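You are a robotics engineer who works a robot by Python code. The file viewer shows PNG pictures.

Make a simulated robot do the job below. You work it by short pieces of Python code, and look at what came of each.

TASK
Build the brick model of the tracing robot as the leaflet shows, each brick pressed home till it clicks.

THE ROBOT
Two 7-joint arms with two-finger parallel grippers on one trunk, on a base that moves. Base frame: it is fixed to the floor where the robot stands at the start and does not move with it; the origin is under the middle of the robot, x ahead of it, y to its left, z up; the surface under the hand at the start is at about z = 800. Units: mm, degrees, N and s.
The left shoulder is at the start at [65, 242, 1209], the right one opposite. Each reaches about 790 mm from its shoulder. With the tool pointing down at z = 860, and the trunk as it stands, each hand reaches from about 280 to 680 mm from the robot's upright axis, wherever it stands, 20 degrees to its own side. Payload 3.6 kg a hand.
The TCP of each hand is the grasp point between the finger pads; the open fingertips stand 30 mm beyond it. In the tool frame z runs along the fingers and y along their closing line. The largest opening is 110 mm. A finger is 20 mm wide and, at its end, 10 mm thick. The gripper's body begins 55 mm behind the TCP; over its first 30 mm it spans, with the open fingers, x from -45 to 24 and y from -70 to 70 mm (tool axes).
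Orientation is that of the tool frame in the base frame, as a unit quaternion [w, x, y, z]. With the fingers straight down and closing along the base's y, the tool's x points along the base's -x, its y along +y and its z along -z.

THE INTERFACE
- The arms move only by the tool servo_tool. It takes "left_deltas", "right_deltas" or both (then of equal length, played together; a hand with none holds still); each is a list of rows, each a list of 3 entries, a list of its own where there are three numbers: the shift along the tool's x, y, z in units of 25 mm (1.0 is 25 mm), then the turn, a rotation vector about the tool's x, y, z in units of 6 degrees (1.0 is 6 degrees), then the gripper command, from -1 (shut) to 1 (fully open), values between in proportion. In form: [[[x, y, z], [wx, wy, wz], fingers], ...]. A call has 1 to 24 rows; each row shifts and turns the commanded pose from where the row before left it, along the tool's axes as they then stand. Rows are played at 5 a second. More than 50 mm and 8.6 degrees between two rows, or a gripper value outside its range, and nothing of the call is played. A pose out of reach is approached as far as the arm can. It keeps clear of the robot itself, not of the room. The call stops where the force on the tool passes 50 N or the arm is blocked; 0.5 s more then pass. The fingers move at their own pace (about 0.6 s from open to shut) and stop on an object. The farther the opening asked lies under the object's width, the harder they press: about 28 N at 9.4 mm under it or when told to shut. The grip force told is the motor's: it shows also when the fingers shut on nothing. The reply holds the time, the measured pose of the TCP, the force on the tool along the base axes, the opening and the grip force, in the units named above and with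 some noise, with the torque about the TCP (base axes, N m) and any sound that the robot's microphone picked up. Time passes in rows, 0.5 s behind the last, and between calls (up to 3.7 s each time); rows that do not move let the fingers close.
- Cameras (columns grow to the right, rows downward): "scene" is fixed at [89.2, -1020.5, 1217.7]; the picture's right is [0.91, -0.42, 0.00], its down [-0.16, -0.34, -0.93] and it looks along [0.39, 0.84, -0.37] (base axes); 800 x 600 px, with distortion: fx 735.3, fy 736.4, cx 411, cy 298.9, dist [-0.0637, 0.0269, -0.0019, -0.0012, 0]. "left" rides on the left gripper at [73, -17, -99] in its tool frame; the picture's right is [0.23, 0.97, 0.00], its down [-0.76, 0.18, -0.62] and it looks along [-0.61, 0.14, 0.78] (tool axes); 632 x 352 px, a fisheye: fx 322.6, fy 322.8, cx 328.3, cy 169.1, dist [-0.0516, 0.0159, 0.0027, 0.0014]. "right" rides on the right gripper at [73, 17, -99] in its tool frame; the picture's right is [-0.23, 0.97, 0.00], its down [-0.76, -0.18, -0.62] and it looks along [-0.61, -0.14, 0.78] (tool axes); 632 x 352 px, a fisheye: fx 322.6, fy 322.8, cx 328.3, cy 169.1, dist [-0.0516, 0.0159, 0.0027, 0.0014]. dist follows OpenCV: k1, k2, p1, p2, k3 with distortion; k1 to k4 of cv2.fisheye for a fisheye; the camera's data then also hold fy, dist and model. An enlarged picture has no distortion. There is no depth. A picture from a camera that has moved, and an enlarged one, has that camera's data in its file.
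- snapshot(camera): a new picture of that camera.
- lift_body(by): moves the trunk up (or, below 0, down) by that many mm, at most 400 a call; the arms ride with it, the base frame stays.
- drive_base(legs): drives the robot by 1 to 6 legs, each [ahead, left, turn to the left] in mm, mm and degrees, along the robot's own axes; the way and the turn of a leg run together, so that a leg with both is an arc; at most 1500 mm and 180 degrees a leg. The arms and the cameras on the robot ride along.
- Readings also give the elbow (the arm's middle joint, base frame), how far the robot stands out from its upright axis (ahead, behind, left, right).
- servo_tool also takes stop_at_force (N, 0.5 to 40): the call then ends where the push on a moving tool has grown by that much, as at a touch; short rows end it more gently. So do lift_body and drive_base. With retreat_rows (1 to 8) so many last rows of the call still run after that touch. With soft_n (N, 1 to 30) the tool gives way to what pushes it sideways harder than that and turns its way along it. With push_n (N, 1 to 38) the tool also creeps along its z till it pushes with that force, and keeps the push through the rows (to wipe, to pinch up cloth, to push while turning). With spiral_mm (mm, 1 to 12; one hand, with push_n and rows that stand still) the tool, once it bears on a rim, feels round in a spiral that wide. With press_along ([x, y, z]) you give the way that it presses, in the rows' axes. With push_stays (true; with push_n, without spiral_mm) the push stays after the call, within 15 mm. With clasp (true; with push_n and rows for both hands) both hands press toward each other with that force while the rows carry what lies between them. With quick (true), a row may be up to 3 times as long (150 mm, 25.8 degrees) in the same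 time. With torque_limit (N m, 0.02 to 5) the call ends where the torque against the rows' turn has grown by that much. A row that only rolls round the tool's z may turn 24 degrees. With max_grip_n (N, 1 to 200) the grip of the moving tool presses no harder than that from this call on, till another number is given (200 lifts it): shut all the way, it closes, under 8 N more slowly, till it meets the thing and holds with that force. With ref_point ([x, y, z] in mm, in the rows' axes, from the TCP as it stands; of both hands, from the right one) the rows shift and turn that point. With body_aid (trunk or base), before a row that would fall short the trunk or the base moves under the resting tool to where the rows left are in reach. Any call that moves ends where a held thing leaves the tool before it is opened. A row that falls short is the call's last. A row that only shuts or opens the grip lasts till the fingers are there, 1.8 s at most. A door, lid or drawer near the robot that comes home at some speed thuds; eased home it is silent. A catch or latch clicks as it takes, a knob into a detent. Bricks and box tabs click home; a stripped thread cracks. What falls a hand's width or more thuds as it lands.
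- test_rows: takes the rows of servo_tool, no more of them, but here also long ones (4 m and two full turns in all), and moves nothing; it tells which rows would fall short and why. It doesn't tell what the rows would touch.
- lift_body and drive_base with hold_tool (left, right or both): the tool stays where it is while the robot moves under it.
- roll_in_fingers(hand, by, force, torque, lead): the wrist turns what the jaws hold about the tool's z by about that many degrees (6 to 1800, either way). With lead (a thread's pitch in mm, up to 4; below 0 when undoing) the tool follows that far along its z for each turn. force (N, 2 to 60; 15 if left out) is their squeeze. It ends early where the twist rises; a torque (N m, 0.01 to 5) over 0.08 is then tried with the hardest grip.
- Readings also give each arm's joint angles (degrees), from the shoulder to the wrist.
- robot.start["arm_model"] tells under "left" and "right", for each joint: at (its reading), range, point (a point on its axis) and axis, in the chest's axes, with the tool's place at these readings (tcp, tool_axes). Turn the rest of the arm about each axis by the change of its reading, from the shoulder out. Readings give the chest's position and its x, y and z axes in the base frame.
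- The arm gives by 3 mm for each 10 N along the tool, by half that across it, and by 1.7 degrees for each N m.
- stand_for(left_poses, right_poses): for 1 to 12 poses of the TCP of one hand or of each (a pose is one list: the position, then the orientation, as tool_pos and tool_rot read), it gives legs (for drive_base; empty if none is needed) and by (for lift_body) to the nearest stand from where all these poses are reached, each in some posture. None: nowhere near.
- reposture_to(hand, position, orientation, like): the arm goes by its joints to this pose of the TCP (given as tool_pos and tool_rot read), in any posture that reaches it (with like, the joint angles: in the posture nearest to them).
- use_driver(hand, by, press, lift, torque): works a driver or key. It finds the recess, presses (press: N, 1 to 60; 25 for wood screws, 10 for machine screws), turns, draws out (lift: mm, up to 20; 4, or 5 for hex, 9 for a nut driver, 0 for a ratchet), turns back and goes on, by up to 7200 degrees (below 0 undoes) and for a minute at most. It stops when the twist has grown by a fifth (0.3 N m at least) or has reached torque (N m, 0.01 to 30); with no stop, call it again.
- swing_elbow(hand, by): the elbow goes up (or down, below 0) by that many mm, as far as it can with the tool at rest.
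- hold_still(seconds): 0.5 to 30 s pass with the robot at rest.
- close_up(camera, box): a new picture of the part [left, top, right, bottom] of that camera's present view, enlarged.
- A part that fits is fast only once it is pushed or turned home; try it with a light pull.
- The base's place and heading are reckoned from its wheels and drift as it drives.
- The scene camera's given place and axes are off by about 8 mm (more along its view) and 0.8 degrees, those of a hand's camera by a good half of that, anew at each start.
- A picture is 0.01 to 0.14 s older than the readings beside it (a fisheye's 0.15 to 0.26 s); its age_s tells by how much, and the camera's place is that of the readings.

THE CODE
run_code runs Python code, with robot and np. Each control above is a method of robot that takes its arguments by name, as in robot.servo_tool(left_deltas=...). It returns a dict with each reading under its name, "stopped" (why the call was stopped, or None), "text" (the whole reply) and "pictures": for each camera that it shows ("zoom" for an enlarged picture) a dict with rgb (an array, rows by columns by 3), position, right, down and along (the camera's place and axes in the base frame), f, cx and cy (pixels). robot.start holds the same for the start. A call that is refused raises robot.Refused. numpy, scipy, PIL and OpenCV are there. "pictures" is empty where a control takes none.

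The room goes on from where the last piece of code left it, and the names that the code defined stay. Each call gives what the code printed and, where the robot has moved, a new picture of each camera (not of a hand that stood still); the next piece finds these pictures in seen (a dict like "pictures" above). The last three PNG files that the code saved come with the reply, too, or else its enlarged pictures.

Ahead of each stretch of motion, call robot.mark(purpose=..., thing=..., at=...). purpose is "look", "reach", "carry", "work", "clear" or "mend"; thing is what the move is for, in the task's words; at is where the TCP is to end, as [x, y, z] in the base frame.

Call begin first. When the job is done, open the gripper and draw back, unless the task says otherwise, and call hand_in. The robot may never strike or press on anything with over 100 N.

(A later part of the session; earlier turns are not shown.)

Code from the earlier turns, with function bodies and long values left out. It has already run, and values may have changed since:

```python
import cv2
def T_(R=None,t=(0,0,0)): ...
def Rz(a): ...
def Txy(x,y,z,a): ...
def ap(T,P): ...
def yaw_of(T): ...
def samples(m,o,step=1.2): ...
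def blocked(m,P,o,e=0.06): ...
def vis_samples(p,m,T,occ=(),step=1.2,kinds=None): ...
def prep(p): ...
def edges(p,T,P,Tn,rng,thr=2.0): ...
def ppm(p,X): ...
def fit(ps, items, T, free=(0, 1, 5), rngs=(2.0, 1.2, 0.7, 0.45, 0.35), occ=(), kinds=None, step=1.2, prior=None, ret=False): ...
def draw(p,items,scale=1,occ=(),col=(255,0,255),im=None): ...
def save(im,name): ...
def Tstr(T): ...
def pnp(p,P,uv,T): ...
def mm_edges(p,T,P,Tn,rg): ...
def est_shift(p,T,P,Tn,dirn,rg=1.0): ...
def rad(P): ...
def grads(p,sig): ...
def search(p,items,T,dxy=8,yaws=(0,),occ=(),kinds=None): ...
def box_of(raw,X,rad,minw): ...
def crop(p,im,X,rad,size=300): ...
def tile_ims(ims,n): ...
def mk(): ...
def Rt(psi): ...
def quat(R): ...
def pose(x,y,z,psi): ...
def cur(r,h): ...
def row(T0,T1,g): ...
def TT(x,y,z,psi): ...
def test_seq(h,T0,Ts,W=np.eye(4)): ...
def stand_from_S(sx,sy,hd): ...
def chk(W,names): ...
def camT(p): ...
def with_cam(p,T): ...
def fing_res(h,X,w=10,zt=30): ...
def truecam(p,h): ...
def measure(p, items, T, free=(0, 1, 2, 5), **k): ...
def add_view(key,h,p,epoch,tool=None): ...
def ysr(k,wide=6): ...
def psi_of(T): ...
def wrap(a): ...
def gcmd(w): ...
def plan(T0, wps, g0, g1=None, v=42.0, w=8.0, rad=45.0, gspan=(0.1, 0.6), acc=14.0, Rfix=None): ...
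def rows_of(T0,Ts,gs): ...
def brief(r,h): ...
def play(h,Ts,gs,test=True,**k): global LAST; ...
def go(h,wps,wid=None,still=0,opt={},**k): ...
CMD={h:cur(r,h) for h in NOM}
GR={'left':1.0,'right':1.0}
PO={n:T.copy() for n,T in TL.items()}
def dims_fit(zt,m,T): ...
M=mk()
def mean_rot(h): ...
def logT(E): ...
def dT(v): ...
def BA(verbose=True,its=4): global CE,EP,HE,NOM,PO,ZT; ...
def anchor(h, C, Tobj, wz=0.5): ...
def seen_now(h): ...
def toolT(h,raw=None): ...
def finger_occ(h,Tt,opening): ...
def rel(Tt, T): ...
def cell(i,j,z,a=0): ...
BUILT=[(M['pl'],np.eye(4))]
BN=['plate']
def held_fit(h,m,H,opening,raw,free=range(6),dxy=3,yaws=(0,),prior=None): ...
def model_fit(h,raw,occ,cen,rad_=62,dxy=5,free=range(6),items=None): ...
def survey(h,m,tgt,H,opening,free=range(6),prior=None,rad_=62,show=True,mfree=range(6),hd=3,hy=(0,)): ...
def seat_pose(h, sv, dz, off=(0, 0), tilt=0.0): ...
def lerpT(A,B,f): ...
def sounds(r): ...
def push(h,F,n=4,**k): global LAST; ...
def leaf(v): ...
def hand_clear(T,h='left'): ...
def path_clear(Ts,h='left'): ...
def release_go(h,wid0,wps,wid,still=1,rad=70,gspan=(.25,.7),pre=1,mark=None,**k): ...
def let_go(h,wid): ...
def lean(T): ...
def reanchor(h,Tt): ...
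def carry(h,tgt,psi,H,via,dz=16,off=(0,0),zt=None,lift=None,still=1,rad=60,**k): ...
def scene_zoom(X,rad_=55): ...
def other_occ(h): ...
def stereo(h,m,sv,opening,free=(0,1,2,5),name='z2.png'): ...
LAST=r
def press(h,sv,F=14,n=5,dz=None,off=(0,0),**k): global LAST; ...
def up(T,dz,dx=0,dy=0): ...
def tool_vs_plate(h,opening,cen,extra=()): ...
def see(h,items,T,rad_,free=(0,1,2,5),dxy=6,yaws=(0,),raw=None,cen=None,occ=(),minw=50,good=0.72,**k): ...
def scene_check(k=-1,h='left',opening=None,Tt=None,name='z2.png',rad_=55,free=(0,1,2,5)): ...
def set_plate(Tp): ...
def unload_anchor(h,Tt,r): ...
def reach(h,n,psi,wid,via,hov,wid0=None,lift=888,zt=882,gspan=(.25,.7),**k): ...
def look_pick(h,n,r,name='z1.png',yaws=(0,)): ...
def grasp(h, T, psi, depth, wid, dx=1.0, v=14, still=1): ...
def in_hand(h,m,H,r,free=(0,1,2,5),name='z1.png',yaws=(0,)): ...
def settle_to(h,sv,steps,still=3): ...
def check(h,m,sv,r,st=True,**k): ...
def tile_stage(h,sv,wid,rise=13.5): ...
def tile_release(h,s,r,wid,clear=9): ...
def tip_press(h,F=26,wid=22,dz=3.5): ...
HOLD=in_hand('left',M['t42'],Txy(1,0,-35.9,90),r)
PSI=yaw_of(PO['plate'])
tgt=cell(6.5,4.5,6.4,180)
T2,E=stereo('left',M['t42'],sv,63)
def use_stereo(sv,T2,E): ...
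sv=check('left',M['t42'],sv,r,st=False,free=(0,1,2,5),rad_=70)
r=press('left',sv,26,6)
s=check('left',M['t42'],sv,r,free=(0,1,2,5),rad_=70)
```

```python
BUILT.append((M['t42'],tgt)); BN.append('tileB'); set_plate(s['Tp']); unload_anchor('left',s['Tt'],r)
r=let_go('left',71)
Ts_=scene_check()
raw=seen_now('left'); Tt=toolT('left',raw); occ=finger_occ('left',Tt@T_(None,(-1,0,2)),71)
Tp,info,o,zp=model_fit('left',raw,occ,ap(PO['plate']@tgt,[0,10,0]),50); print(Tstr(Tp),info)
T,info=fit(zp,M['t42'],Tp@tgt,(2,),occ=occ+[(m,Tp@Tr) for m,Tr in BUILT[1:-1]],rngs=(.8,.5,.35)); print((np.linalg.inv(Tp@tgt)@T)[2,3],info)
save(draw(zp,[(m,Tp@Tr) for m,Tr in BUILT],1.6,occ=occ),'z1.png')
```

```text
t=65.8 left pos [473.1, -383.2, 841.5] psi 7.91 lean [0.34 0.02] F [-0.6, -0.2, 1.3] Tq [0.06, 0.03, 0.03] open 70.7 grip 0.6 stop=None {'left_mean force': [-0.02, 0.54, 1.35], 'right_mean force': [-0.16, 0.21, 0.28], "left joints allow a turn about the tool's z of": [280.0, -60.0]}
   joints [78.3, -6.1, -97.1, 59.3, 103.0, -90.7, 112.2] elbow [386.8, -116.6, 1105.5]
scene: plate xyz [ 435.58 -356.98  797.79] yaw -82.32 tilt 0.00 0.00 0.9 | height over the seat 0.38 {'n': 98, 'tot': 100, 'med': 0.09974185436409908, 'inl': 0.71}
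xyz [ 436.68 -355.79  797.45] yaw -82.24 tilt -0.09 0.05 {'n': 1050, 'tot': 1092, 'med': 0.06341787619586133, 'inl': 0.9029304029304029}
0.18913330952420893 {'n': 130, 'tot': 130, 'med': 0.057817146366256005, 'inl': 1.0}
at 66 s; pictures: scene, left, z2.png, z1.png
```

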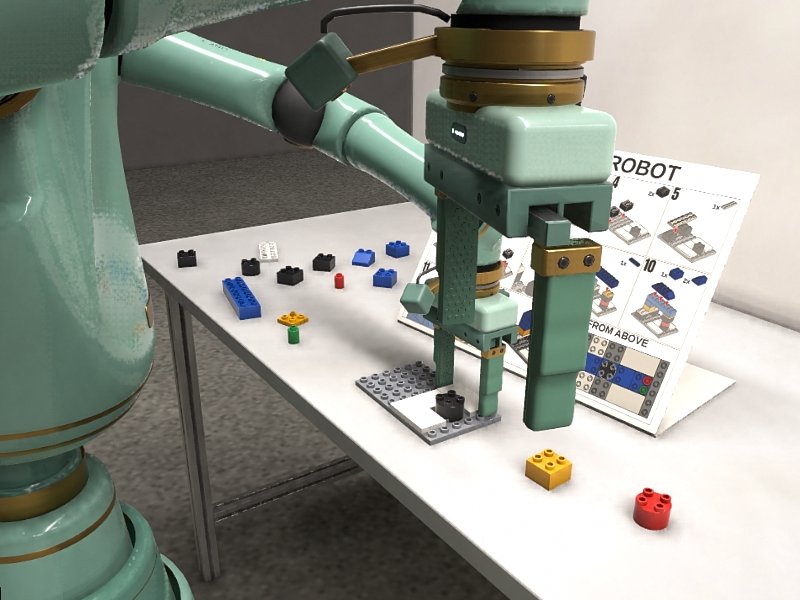

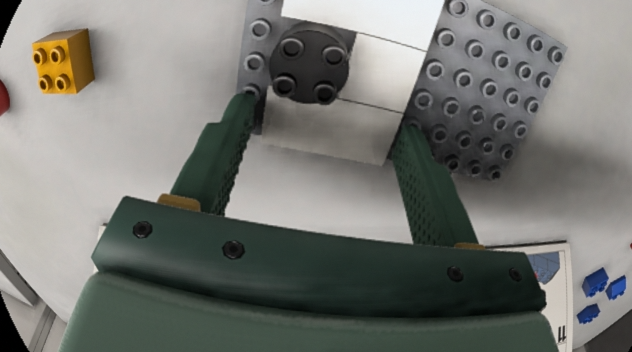

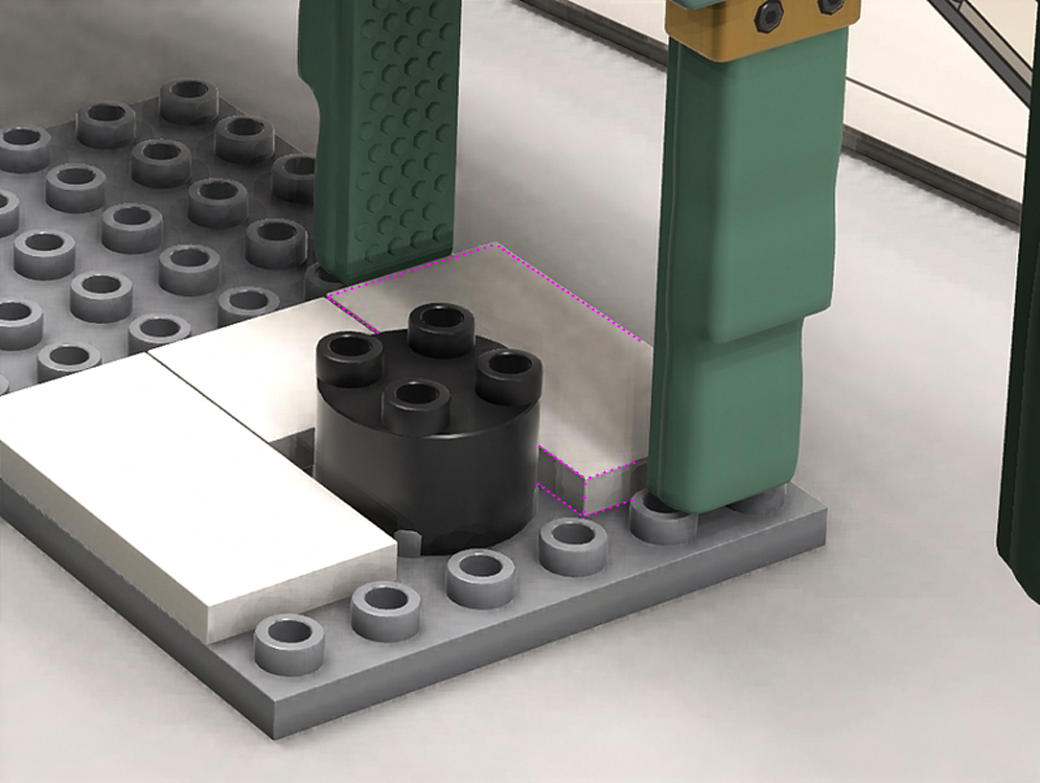

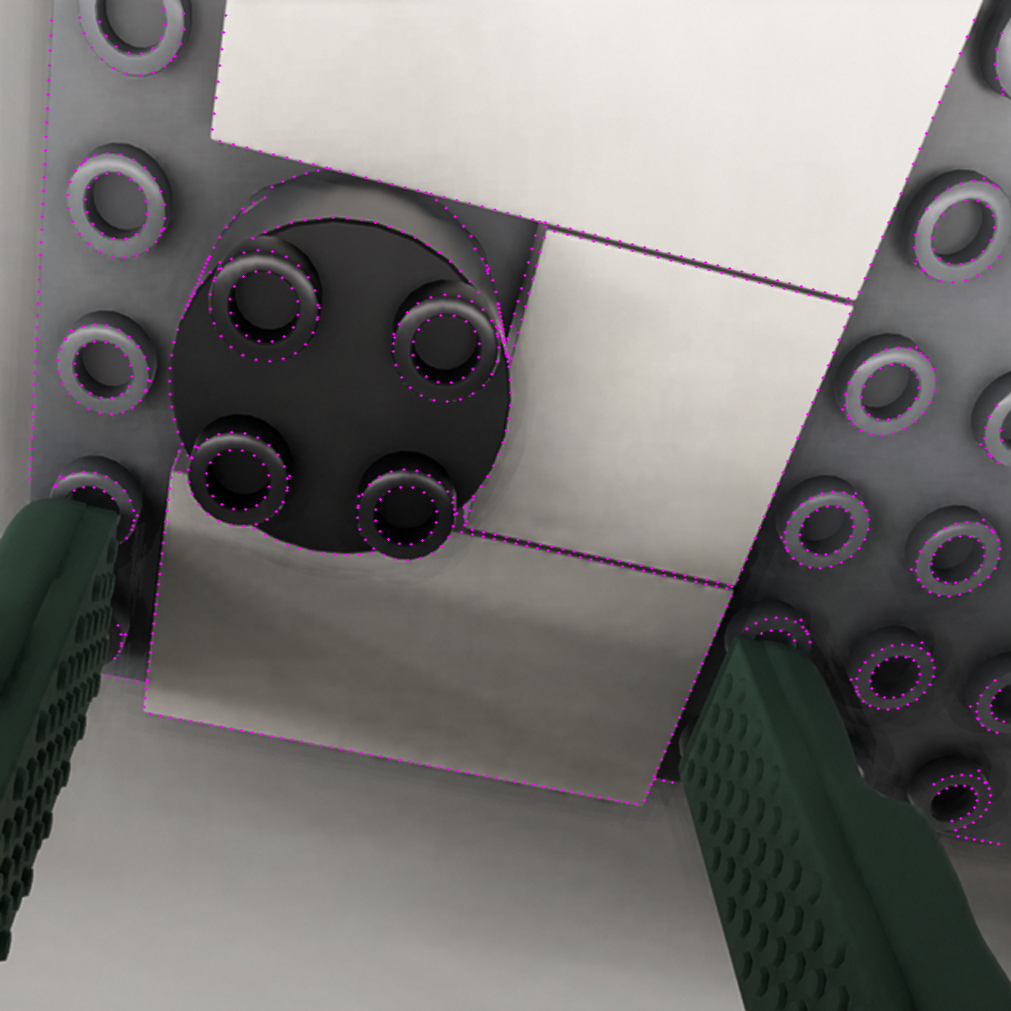

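```python
T0=CMD['left'].copy(); set_plate(Tp)
robot.mark(purpose='work',thing='press the second white 2x4 tile fully home with the fingertips',at=list(Tt[:3,3]+[0,0,2]))
r=play('left',[up(T0,14),up(T0,18.5)],[GR['left']]*2,test=False); rose=r['left_tool_pos'][2]-Tt[2,3]; print('rose',rose)
assert rose>4.5
r=tip_press('left',24,dz=max(0,rose-4.5))
Ts_=scene_check()
```

```text
t=66.5 left pos [471.3, -381.1, 847.7] psi 7.91 lean [0.33 0.14] F [0.3, 0.2, -0.1] Tq [-0.02, 0.01, -0.02] open 70.7 grip 0.1 stop=None {"left joints allow a turn about the tool's z of": [280.0, -60.0]}
   joints [79.2, -5.1, -96.9, 61.5, 103.7, -91.5, 113.6] elbow [387.5, -110.5, 1113.3]
rose 7.211169982241358
t=67.8 left pos [472.2, -379.8, 845.1] psi 7.68 lean [0.33 0.25] F [0.1, 0.3, -0.2] Tq [0.01, 0.03, 0.01] open 22.3 grip 0.1 stop=None {"left joints allow a turn about the tool's z of": [280.0, -60.0]}
   joints [78.8, -5.4, -97.0, 61.0, 103.4, -91.3, 113.3] elbow [388.1, -112.1, 1104.2]
t=69.2 left pos [470.5, -381.4, 842.2] psi 7.80 lean [0.23 0.02] F [-0.5, 2.5, 22.1] Tq [0.2, 0.05, 0.02] open 22.3 grip 0.1 stop=None {'left_mean force': [-0.11, 2.01, 18.15], 'right_mean force': [0.05, -0.17, -0.01], "left joints allow a turn about the tool's z of": [280.0, -60.0]}
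   joints [78.4, -5.9, -96.9, 59.8, 102.9, -91.1, 112.7] elbow [388.7, -116.1, 1104.5] []
scene: plate xyz [ 435.81 -356.65  797.67] yaw -82.32 tilt 0.00 0.00 0.91 | height over the seat 0.07 {'n': 94, 'tot': 96, 'med': 0.06470657777640701, 'inl': 0.96875}
at 69 s; pictures: scene, left, z2.png
```

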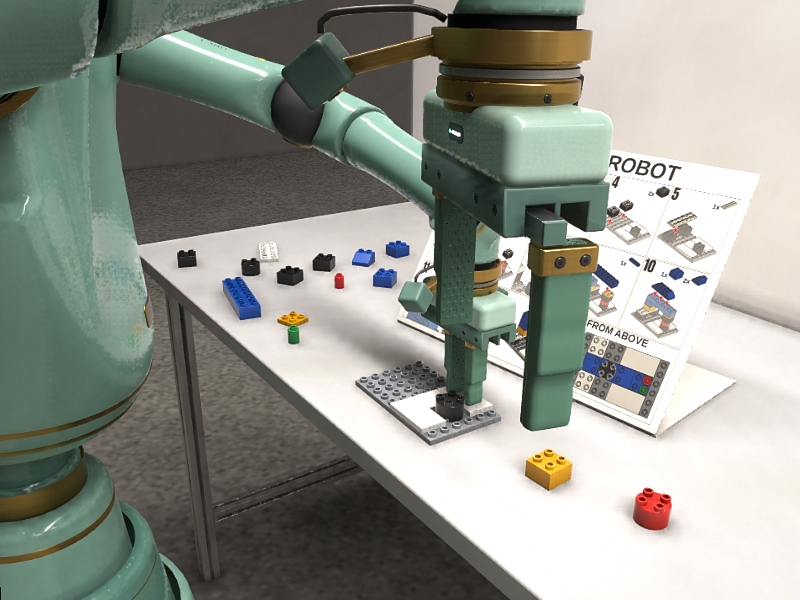

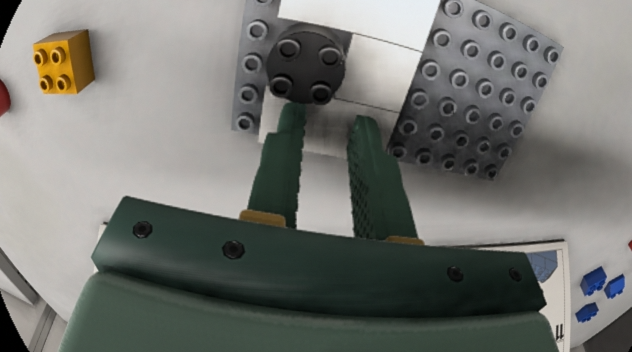

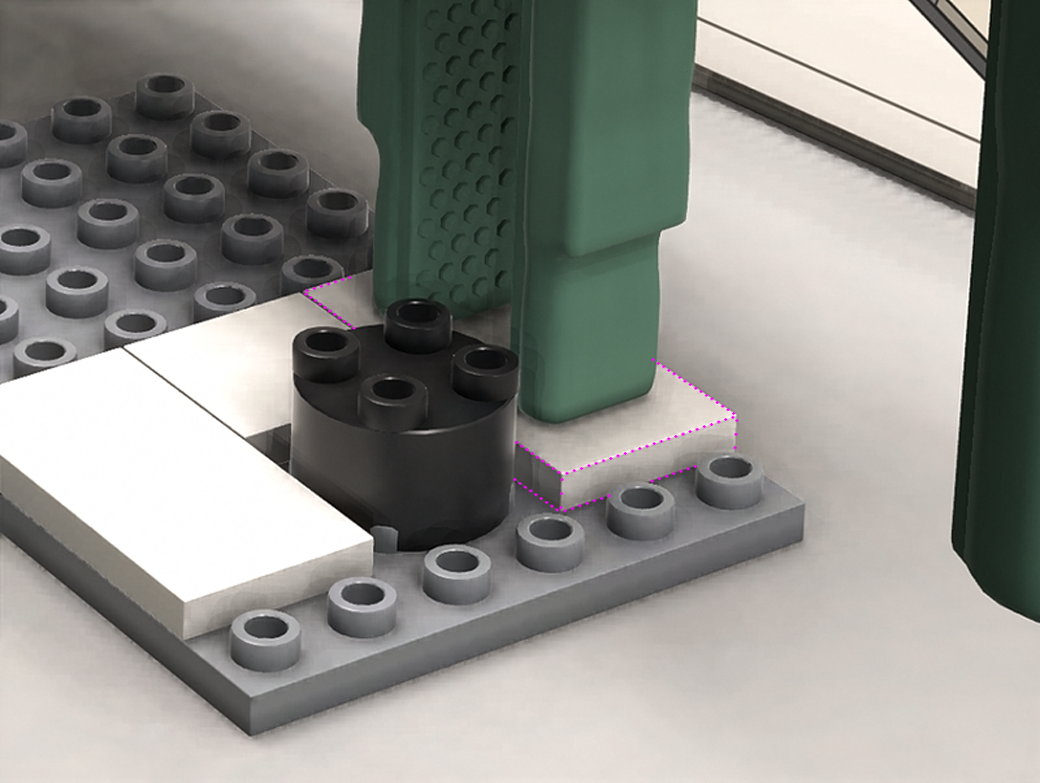

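```python
Tt=toolT('left'); unload_anchor('left',Tt,r); THING='black 2x2 brick'
r=reach('left','k2',yaw_of(PO['k2']),54,[(415,-150,895,18)],66,lift=900,zt=890)
T,zt,m,Tt=look_pick('left','k2',r)
```

```text
rows 16 leaflet clearance 75
t=73.1 left pos [412.0, 101.9, 860.9] psi 39.62 lean [-0.25  0.03] F [-0.1, -0.5, 0.9] Tq [-0.01, -0.01, 0.02] open 53.5 grip 0.0 stop=None {'left_mean force': [0.13, -0.59, -0.3], 'right_mean force': [0.3, -0.04, 0.09], "left joints allow a turn about the tool's z of": [280.0, -60.0]}
   joints [78.5, 81.7, -101.4, 118.4, 94.0, -77.3, 111.6] elbow [224.7, 281.3, 1179.4]
k2 xyz [413.36 101.16 796.83] yaw 39.69 tilt 0.00 0.00 {'n': 358, 'tot': 362, 'med': 0.030426454900445876, 'inl': 0.9558011049723757} 
 from hand xyz [  2.1   -1.38 -63.58] yaw 0.12 tilt -0.12 -0.19 tool [411.096 100.802 860.411] cmd [413.067 100.088 862.983]
at 73 s; pictures: scene, left, z1.png
```

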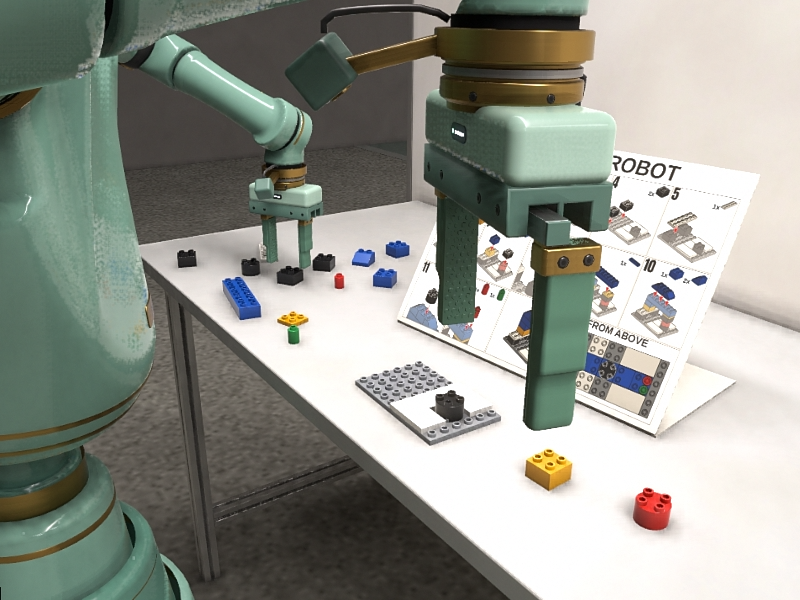

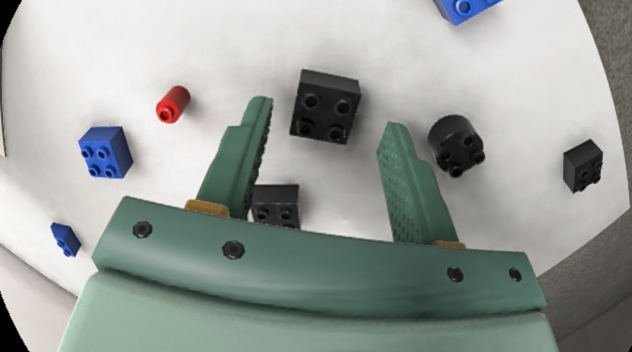

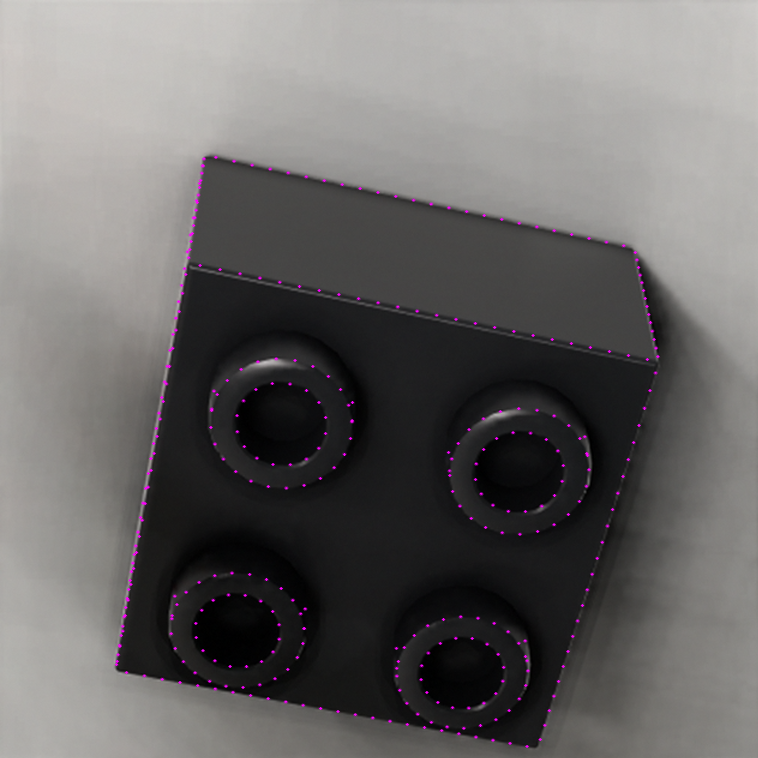

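```python
def pick(h,T,psi,m,depth=39.2,wid=44,W=31,free=(0,1,2,5),dx=1.0,name=None):
    r=grasp(h,T,psi,depth,wid,dx=dx); assert abs(r[h+'_opening']-W)<2 and r[h+'_gripper_force']>20
    return in_hand(h,m,Txy(dx,0,-depth,wrap(yaw_of(T)-psi)),r,free=free,name=name)
def seat_of(i,j,z,psi,H):
    a=90*np.round(wrap(psi+yaw_of(H)-yaw_of(PO['plate']))/90); return cell(i,j,z,a)
def hover(h,m,tgt,psi,H,via,dz=9,free=(0,1,2,5),st=True,rad_=62,**k):
    r=carry(h,tgt,psi,H,via,dz=dz,still=3,**k)
    s=survey(h,m,tgt,H,r[h+'_opening'],free=free,rad_=rad_); s['CMD']=CMD[h].copy(); set_plate(s['Tp'])
    if st: s['T2'],s['E2']=stereo(h,m,s,r[h+'_opening'])
    return r,s
HOLD=pick('left',T,yaw_of(T),m)
psi=yaw_of(PO['plate'])+90; tgt=seat_of(1.5,4.5,6.4,psi,HOLD)
r,sv=hover('left',m,tgt,psi,HOLD,[(420,-110,890,22)],lift=892)
```

```text
t=75.0 left pos [414.9, 101.8, 837.6] psi 39.62 lean [0. 0.] F [1.3, 0.3, 0.3] Tq [0.0, 0.02, -0.01] open 30.4 grip 28.0 stop=None {'left_mean force': [-0.12, 0.16, 0.0], 'right_mean force': [-0.07, 0.03, -0.07], "left joints allow a turn about the tool's z of": [280.0, -60.0]}
   joints [75.4, 79.2, -102.3, 115.2, 90.3, -72.6, 110.5] elbow [234.8, 276.3, 1170.1]
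in hand xyz [  0.11   0.15 -38.35] yaw 0.06 tilt 0.00 -0.00 {'n': 286, 'tot': 292, 'med': 0.019182337683034047, 'inl': 0.9417808219178082}
rows 14 leaflet clearance 70
t=78.5 left pos [464.1, -303.1, 853.5] psi 7.91 lean [ 0.01 -0.11] F [0.3, 0.7, 0.2] Tq [0.02, 0.0, -0.02] open 30.4 grip 27.8 stop=None {'left_mean force': [0.26, -0.38, 0.0], 'right_mean force': [0.02, -0.16, -0.09], "left joints allow a turn about the tool's z of": [290.0, -50.0]}
   joints [80.2, 10.4, -98.0, 82.3, 101.9, -92.0, 119.5] elbow [409.9, -29.0, 1113.6]
in hand xyz [  0.08   0.13 -38.34] yaw 0.11 tilt 0.00 -0.00 {'n': 288, 'tot': 292, 'med': 0.03412954534009175, 'inl': 0.8972602739726028}
plate xyz [ 436.27 -353.29  797.28] yaw -82.28 tilt -0.13 0.14 {'n': 1069, 'tot': 1087, 'med': 0.06228993749081615, 'inl': 0.9024839006439742}
part from its seat xyz [ 1.47 -1.98 10.25] yaw 0.31 tilt 0.18 0.13
scene: plate xyz [ 435.72 -356.43  797.55] yaw -82.31 tilt 0.00 0.00 {'n': 1999, 'tot': 2062, 'med': 0.05788865928849944, 'inl': 0.9044616876818623}
stereo: part from its seat xyz [ 1.55 -1.92 10.05] yaw 0.39 tilt 0.18 0.13 {'n': 462, 'tot': 494, 'med': 0.06935498772408002, 'inl': 0.728744939271255}
at 79 s; pictures: scene, left, z1.png, z2.png
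```

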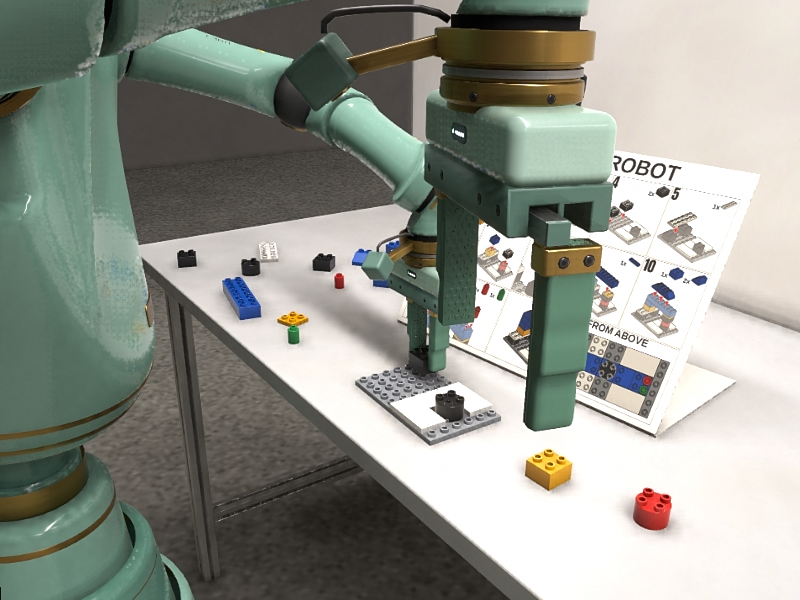

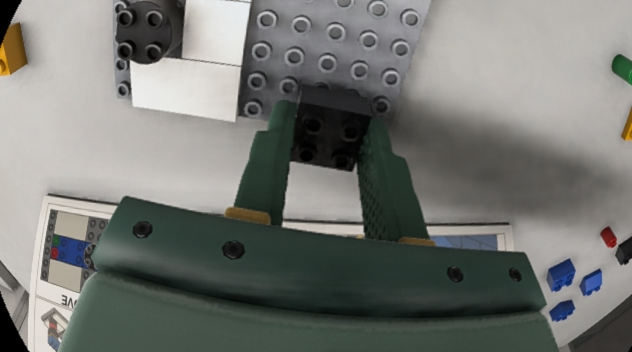

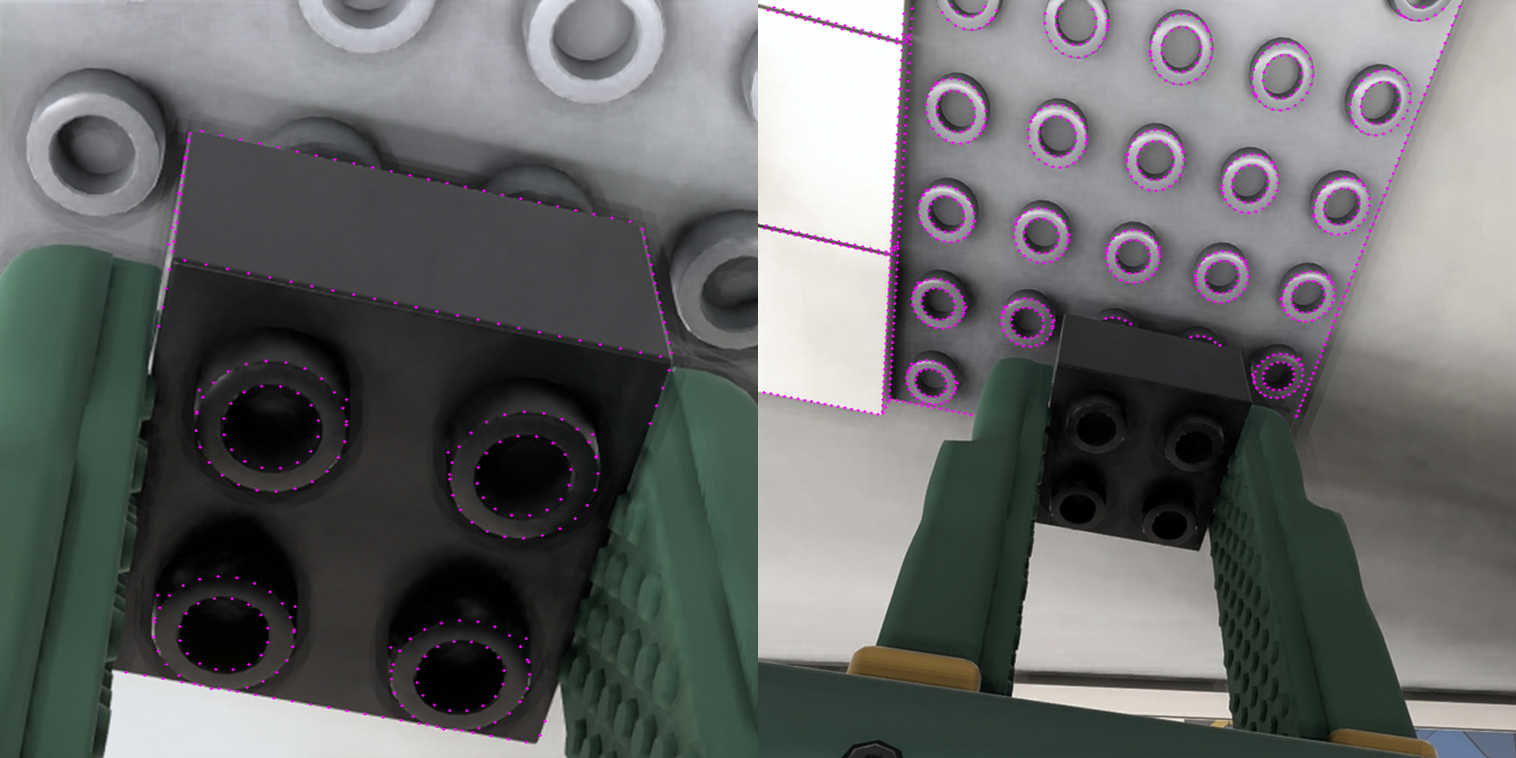

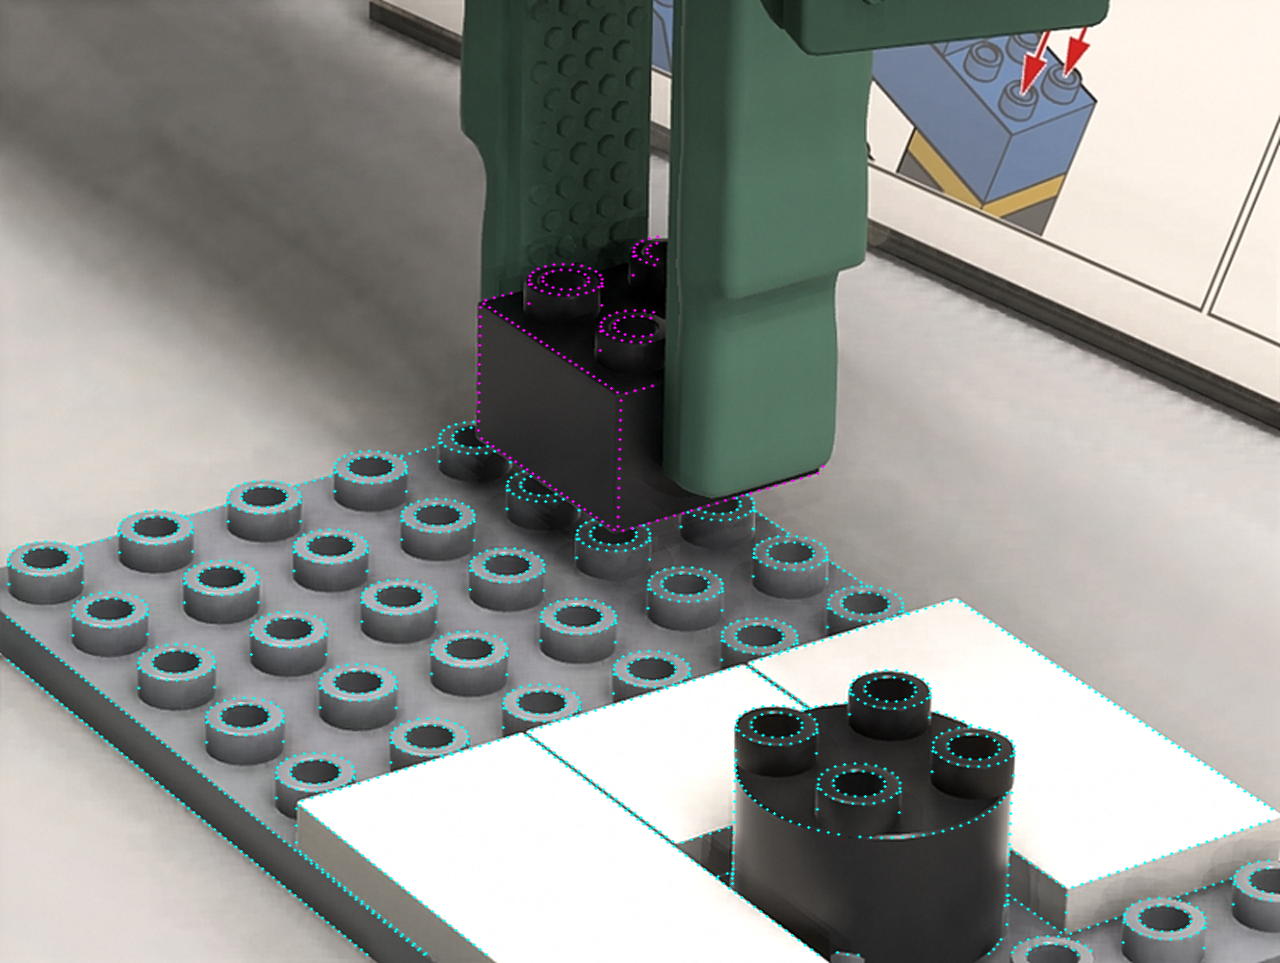

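```python
def seat(h,m,sv,F=18,free=(0,1,2,5),rad_=62,tol=0.75,n=5,off=(0,0),**k):
    z0=sv['E'][2,3]; e=sv['E'][:2,3]
    r=settle_to(h,sv,[((z0+5.8)/2,tuple(e*.25+np.array(off)*.75)),(5.8,off)]); s=check(h,m,sv,r,st=False,free=free,rad_=rad_,**k)
    if np.abs(s['E'][:2,3]).max()>tol:
        r=settle_to(h,s,[(max(5.0,min(s['E'][2,3],5.5)),(0,0))]); s=check(h,m,s,r,st=False,free=free,rad_=rad_,**k)
    assert np.abs(s['E'][:2,3]).max()<tol+.1 and (abs(yaw_of(s['E']))<1.2 or len(free)==3)
    r=press(h,s,F,n); s=check(h,m,s,r,st=False,free=free,rad_=rad_,**k); set_plate(s['Tp']); return r,s
def done(h,n,m,s,r):
    BUILT.append((m,s['tgt'])); BN.append(n); unload_anchor(h,s['Tt'],r); return scene_check(h=h)
r,s=seat('left',m,sv)
Ts_=done('left','k2',m,s,r)
```

```text
t=79.6 left pos [464.2, -301.5, 847.6] psi 7.34 lean [0. 0.] F [-1.3, -0.1, -0.2] Tq [0.0, 0.01, -0.01] open 30.4 grip 28.2 stop=None {'left_mean force': [-0.21, 0.36, 0.19], 'right_mean force': [-0.19, -0.12, 0.0], "left joints allow a turn about the tool's z of": [290.0, -50.0]}
   joints [79.7, 10.6, -98.2, 82.3, 101.3, -91.7, 118.8] elbow [407.5, -23.9, 1110.6]
in hand xyz [  0.13   0.15 -38.43] yaw 0.05 tilt 0.00 -0.00 {'n': 286, 'tot': 292, 'med': 0.035644554397107134, 'inl': 0.9006849315068494}
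plate xyz [ 436.94 -354.05  796.67] yaw -82.30 tilt -0.15 0.12 {'n': 1027, 'tot': 1057, 'med': 0.05628965584517948, 'inl': 0.8883632923368022}
part from its seat xyz [0.88 0.5  5.79] yaw -0.24 tilt 0.19 0.20
t=80.5 left pos [461.1, -300.8, 847.8] psi 7.91 lean [0. 0.] F [0.5, -0.4, -0.5] Tq [-0.06, 0.01, -0.01] open 30.4 grip 27.9 stop=None {'left_mean force': [0.05, 0.07, -0.47], 'right_mean force': [0.22, 0.1, 0.02], "left joints allow a turn about the tool's z of": [290.0, -50.0]}
   joints [79.7, 10.6, -98.3, 82.6, 101.3, -91.6, 119.6] elbow [407.5, -23.9, 1110.6]
in hand xyz [  0.12   0.15 -38.41] yaw 0.04 tilt 0.00 -0.00 {'n': 288, 'tot': 292, 'med': 0.033178125223604985, 'inl': 0.9006849315068494}
plate xyz [ 436.01 -353.89  797.35] yaw -82.25 tilt -0.14 0.03 {'n': 1038, 'tot': 1071, 'med': 0.05713219673556959, 'inl': 0.8954248366013072}
part from its seat xyz [-1.01  0.32  5.09] yaw 0.27 tilt 0.18 0.26
Traceback (most recent call last):
  File "code64", line 11, in <module>
    r,s=seat('left',m,sv)
        ~~~~^^^^^^^^^^^^^
  File "code64", line 7, in seat
    assert np.abs(s['E'][:2,3]).max()<tol+.1 and (abs(yaw_of(s['E']))<1.2 or len(free)==3)
           ^^^^^^^^^^^^^^^^^^^^^^^^^^^^^^^^^^^^^^^^^^^^^^^^^^^^^^^^^^^^^^^^^^^^^^^^^^^^^^^
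AssertionError
at 81 s; pictures: scene, left, 467_zoom.png, 470_zoom.png, 471_zoom.png
```

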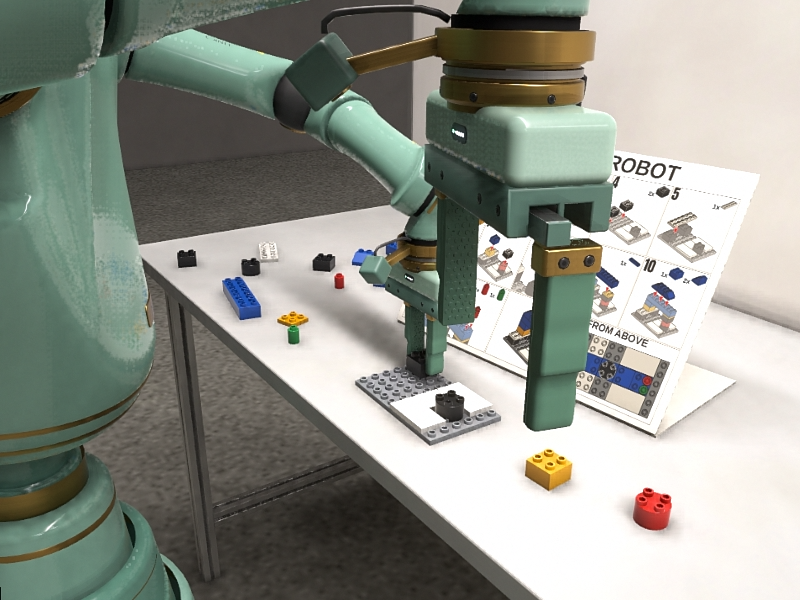

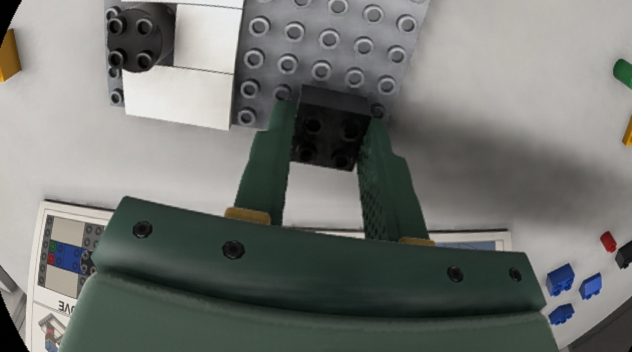

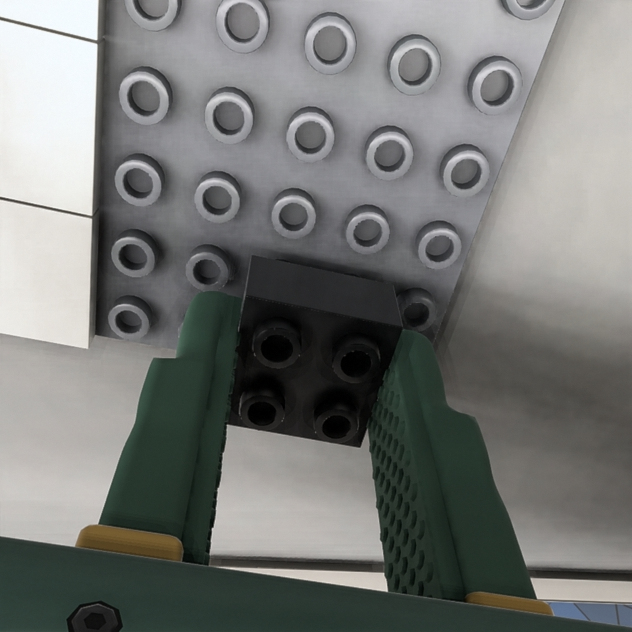

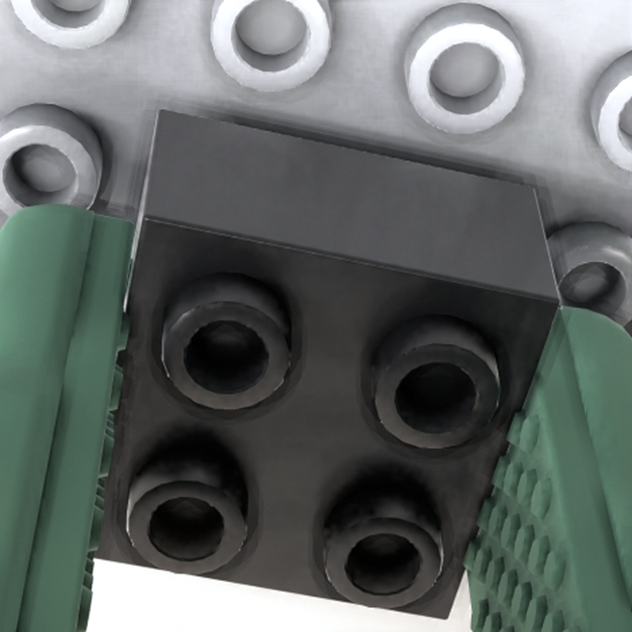

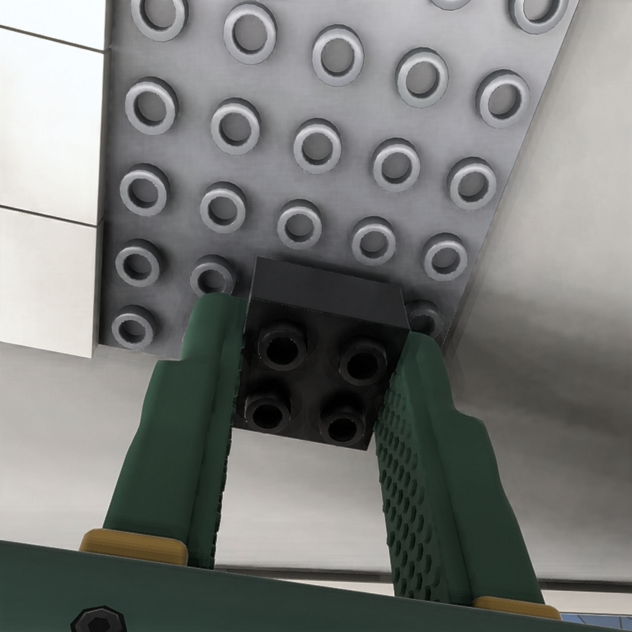

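```python
s=check('left',m,sv,LAST,st=False,free=(0,1,2,5))
r=press('left',s,18,5,off=tuple(s['E'][:2,3]*.5))
s=check('left',m,s,r,st=False,free=(0,1,2,5))
```

```text
in hand xyz [  0.12   0.15 -38.41] yaw 0.04 tilt 0.00 -0.00 {'n': 286, 'tot': 292, 'med': 0.032282265383971116, 'inl': 0.886986301369863}
plate xyz [ 436.01 -353.89  797.36] yaw -82.25 tilt -0.15 0.03 {'n': 1036, 'tot': 1071, 'med': 0.05652645382171672, 'inl': 0.8935574229691877}
part from its seat xyz [-1.01  0.32  5.09] yaw 0.28 tilt 0.18 0.27
t=81.7 left pos [461.9, -301.8, 842.9] psi 7.45 lean [ 0.01 -0.11] F [1.0, 4.0, 19.3] Tq [0.1, 0.02, 0.03] open 30.4 grip 27.9 stop=None {'left_mean force': [-0.18, 3.12, 14.19], 'right_mean force': [0.08, -0.01, 0.18], "left joints allow a turn about the tool's z of": [290.0, -50.0], 'heard': 'click'}
   joints [79.0, 10.2, -98.3, 81.4, 100.5, -91.1, 118.4] elbow [407.4, -28.5, 1110.1] ['heard: click']
in hand xyz [  0.13   0.17 -38.41] yaw 0.07 tilt 0.00 -0.00 {'n': 290, 'tot': 292, 'med': 0.0284667653705409, 'inl': 0.9212328767123288}
plate xyz [ 436.27 -354.91  797.43] yaw -82.25 tilt -0.26 0.17 {'n': 1017, 'tot': 1050, 'med': 0.060238882891634433, 'inl': 0.8904761904761904}
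part from its seat xyz [-0.05  0.06  0.03] yaw -0.28 tilt 0.12 0.20
at 82 s; pictures: scene, left, 475_zoom.png, 478_zoom.png, 479_zoom.png
```

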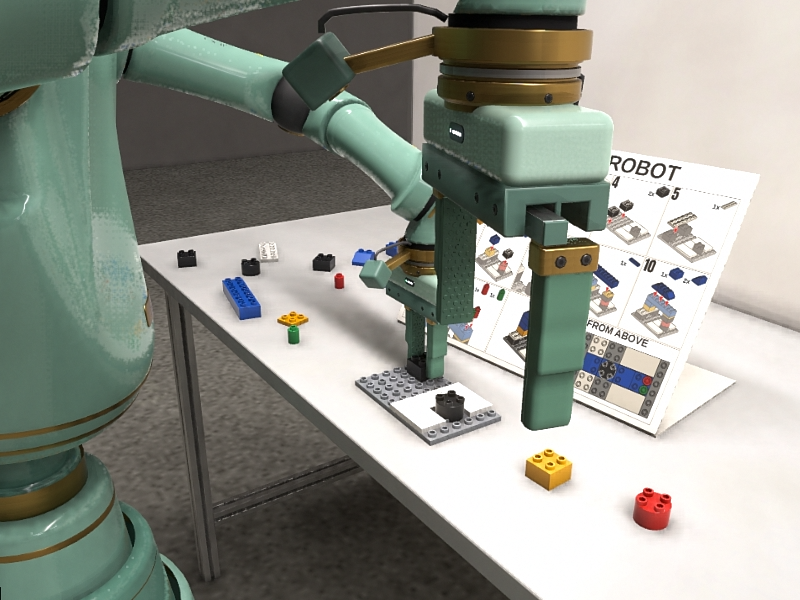

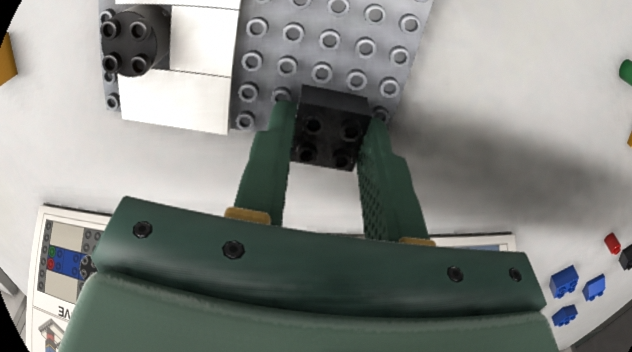

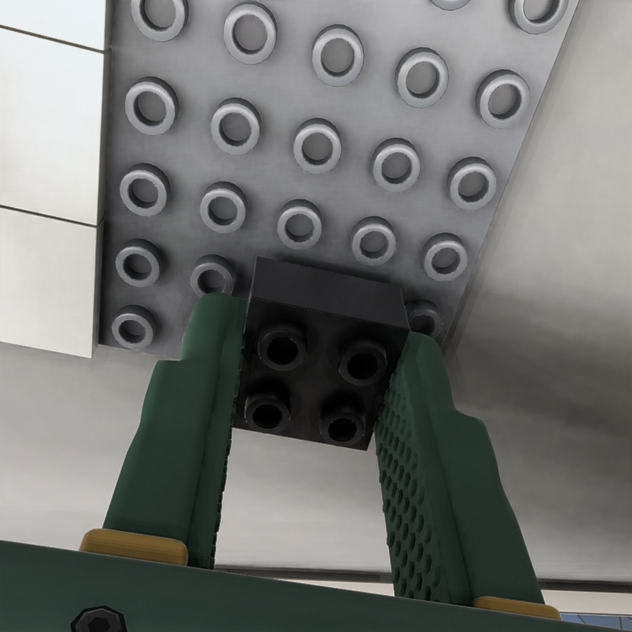

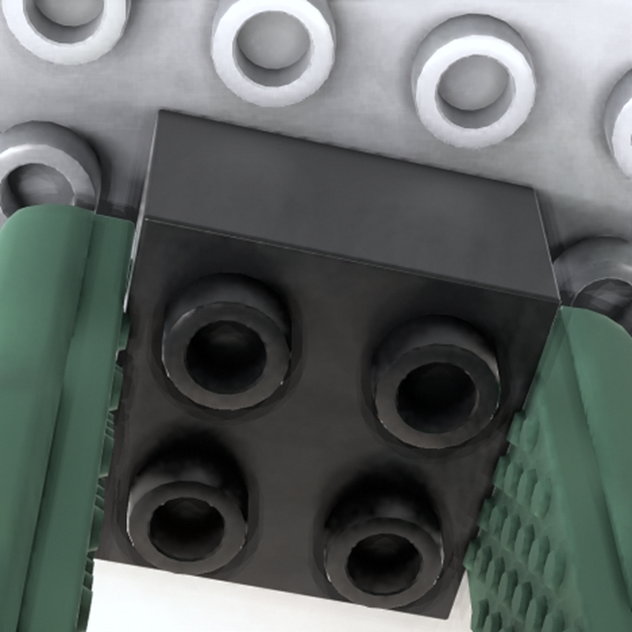

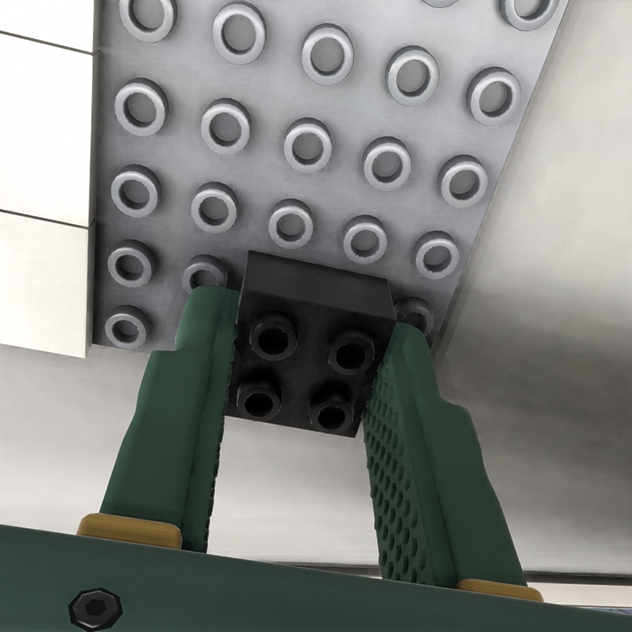

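```python
def seat(h,m,sv,F=18,free=(0,1,2,5),rad_=62,tol=1.1,n=5,off=(0,0),**k):
    z0=sv['E'][2,3]; e=sv['E'][:2,3]
    r=settle_to(h,sv,[((z0+5.8)/2,tuple(e*.25+np.array(off)*.75)),(5.8,off)]); s=check(h,m,sv,r,st=False,free=free,rad_=rad_,**k)
    if np.linalg.norm(s['E'][:2,3])>tol+.15:
        r=settle_to(h,s,[(max(5.0,min(s['E'][2,3],5.5)),tuple(s['E'][:2,3]*.3))]); s=check(h,m,s,r,st=False,free=free,rad_=rad_,**k)
    assert np.abs(s['E'][:2,3]).max()<tol+.1 and (abs(yaw_of(s['E']))<1.2 or len(free)==3)
    r=press(h,s,F,n,off=tuple(s['E'][:2,3]*.45)); s=check(h,m,s,r,st=False,free=free,rad_=rad_,**k); set_plate(s['Tp']); return r,s
_save=save; SHOW={}
def save(im,name):
    k=520/im.shape[0]; SHOW[name]=cv2.resize(im,None,fx=k,fy=k,interpolation=cv2.INTER_AREA)
def show(*names):
    _save(np.hstack([SHOW[n] for n in (names or sorted(SHOW))]),'view.png'); SHOW.clear()
set_plate(s['Tp']); Ts_=done('left','k2',m,s,r)
r=let_go('left',42); THING='second black 2x2 brick'
r=reach('left','k3',yaw_of(PO['k3'])-90,54,[(425,-100,893,-12)],66,lift=900,zt=890)
T,zt,m,Tt=look_pick('left','k3',r); show()
```

```text
scene: plate xyz [ 435.59 -356.69  797.49] yaw -82.16 tilt 0.00 0.00 0.93 | height over the seat -0.04 {'n': 176, 'tot': 185, 'med': 0.0694797085511728, 'inl': 0.8486486486486486}
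t=82.7 left pos [462.8, -303.9, 842.0] psi 7.34 lean [-0.11 -0.12] F [-0.7, -0.8, -0.1] Tq [0.0, -0.01, 0.0] open 42.5 grip 0.0 stop=None {'left_mean force': [0.08, -0.23, 0.57], 'right_mean force': [0.49, 0.11, 0.0], "left joints allow a turn about the tool's z of": [290.0, -50.0]}
   joints [79.0, 10.1, -98.3, 81.4, 100.6, -91.2, 118.4] elbow [407.4, -28.5, 1110.1]
rows 16 leaflet clearance 72
t=86.6 left pos [487.6, 143.4, 864.4] psi -36.36 lean [ 0.33 -0.11] F [-0.8, 0.1, 0.2] Tq [-0.02, 0.0, 0.0] open 53.5 grip 0.0 stop=None {'left_mean force': [0.22, -0.1, 0.08], 'right_mean force': [-0.13, 0.1, -0.24], "left joints allow a turn about the tool's z of": [190.0, -150.0]}
   joints [73.8, 76.1, -90.6, 98.8, 103.5, -80.2, 20.4] elbow [250.7, 268.4, 1167.4]
k3 xyz [488.3  142.49 795.42] yaw 53.44 tilt 0.00 0.00 {'n': 359, 'tot': 362, 'med': 0.040185022162676075, 'inl': 0.8977900552486188} 
 from hand xyz [  2.27   0.87 -68.13] yaw 89.82 tilt -0.32 0.04 tool [486.149 143.473 863.551] cmd [487.106 142.581 862.983]
at 87 s; pictures: scene, left, view.png
```

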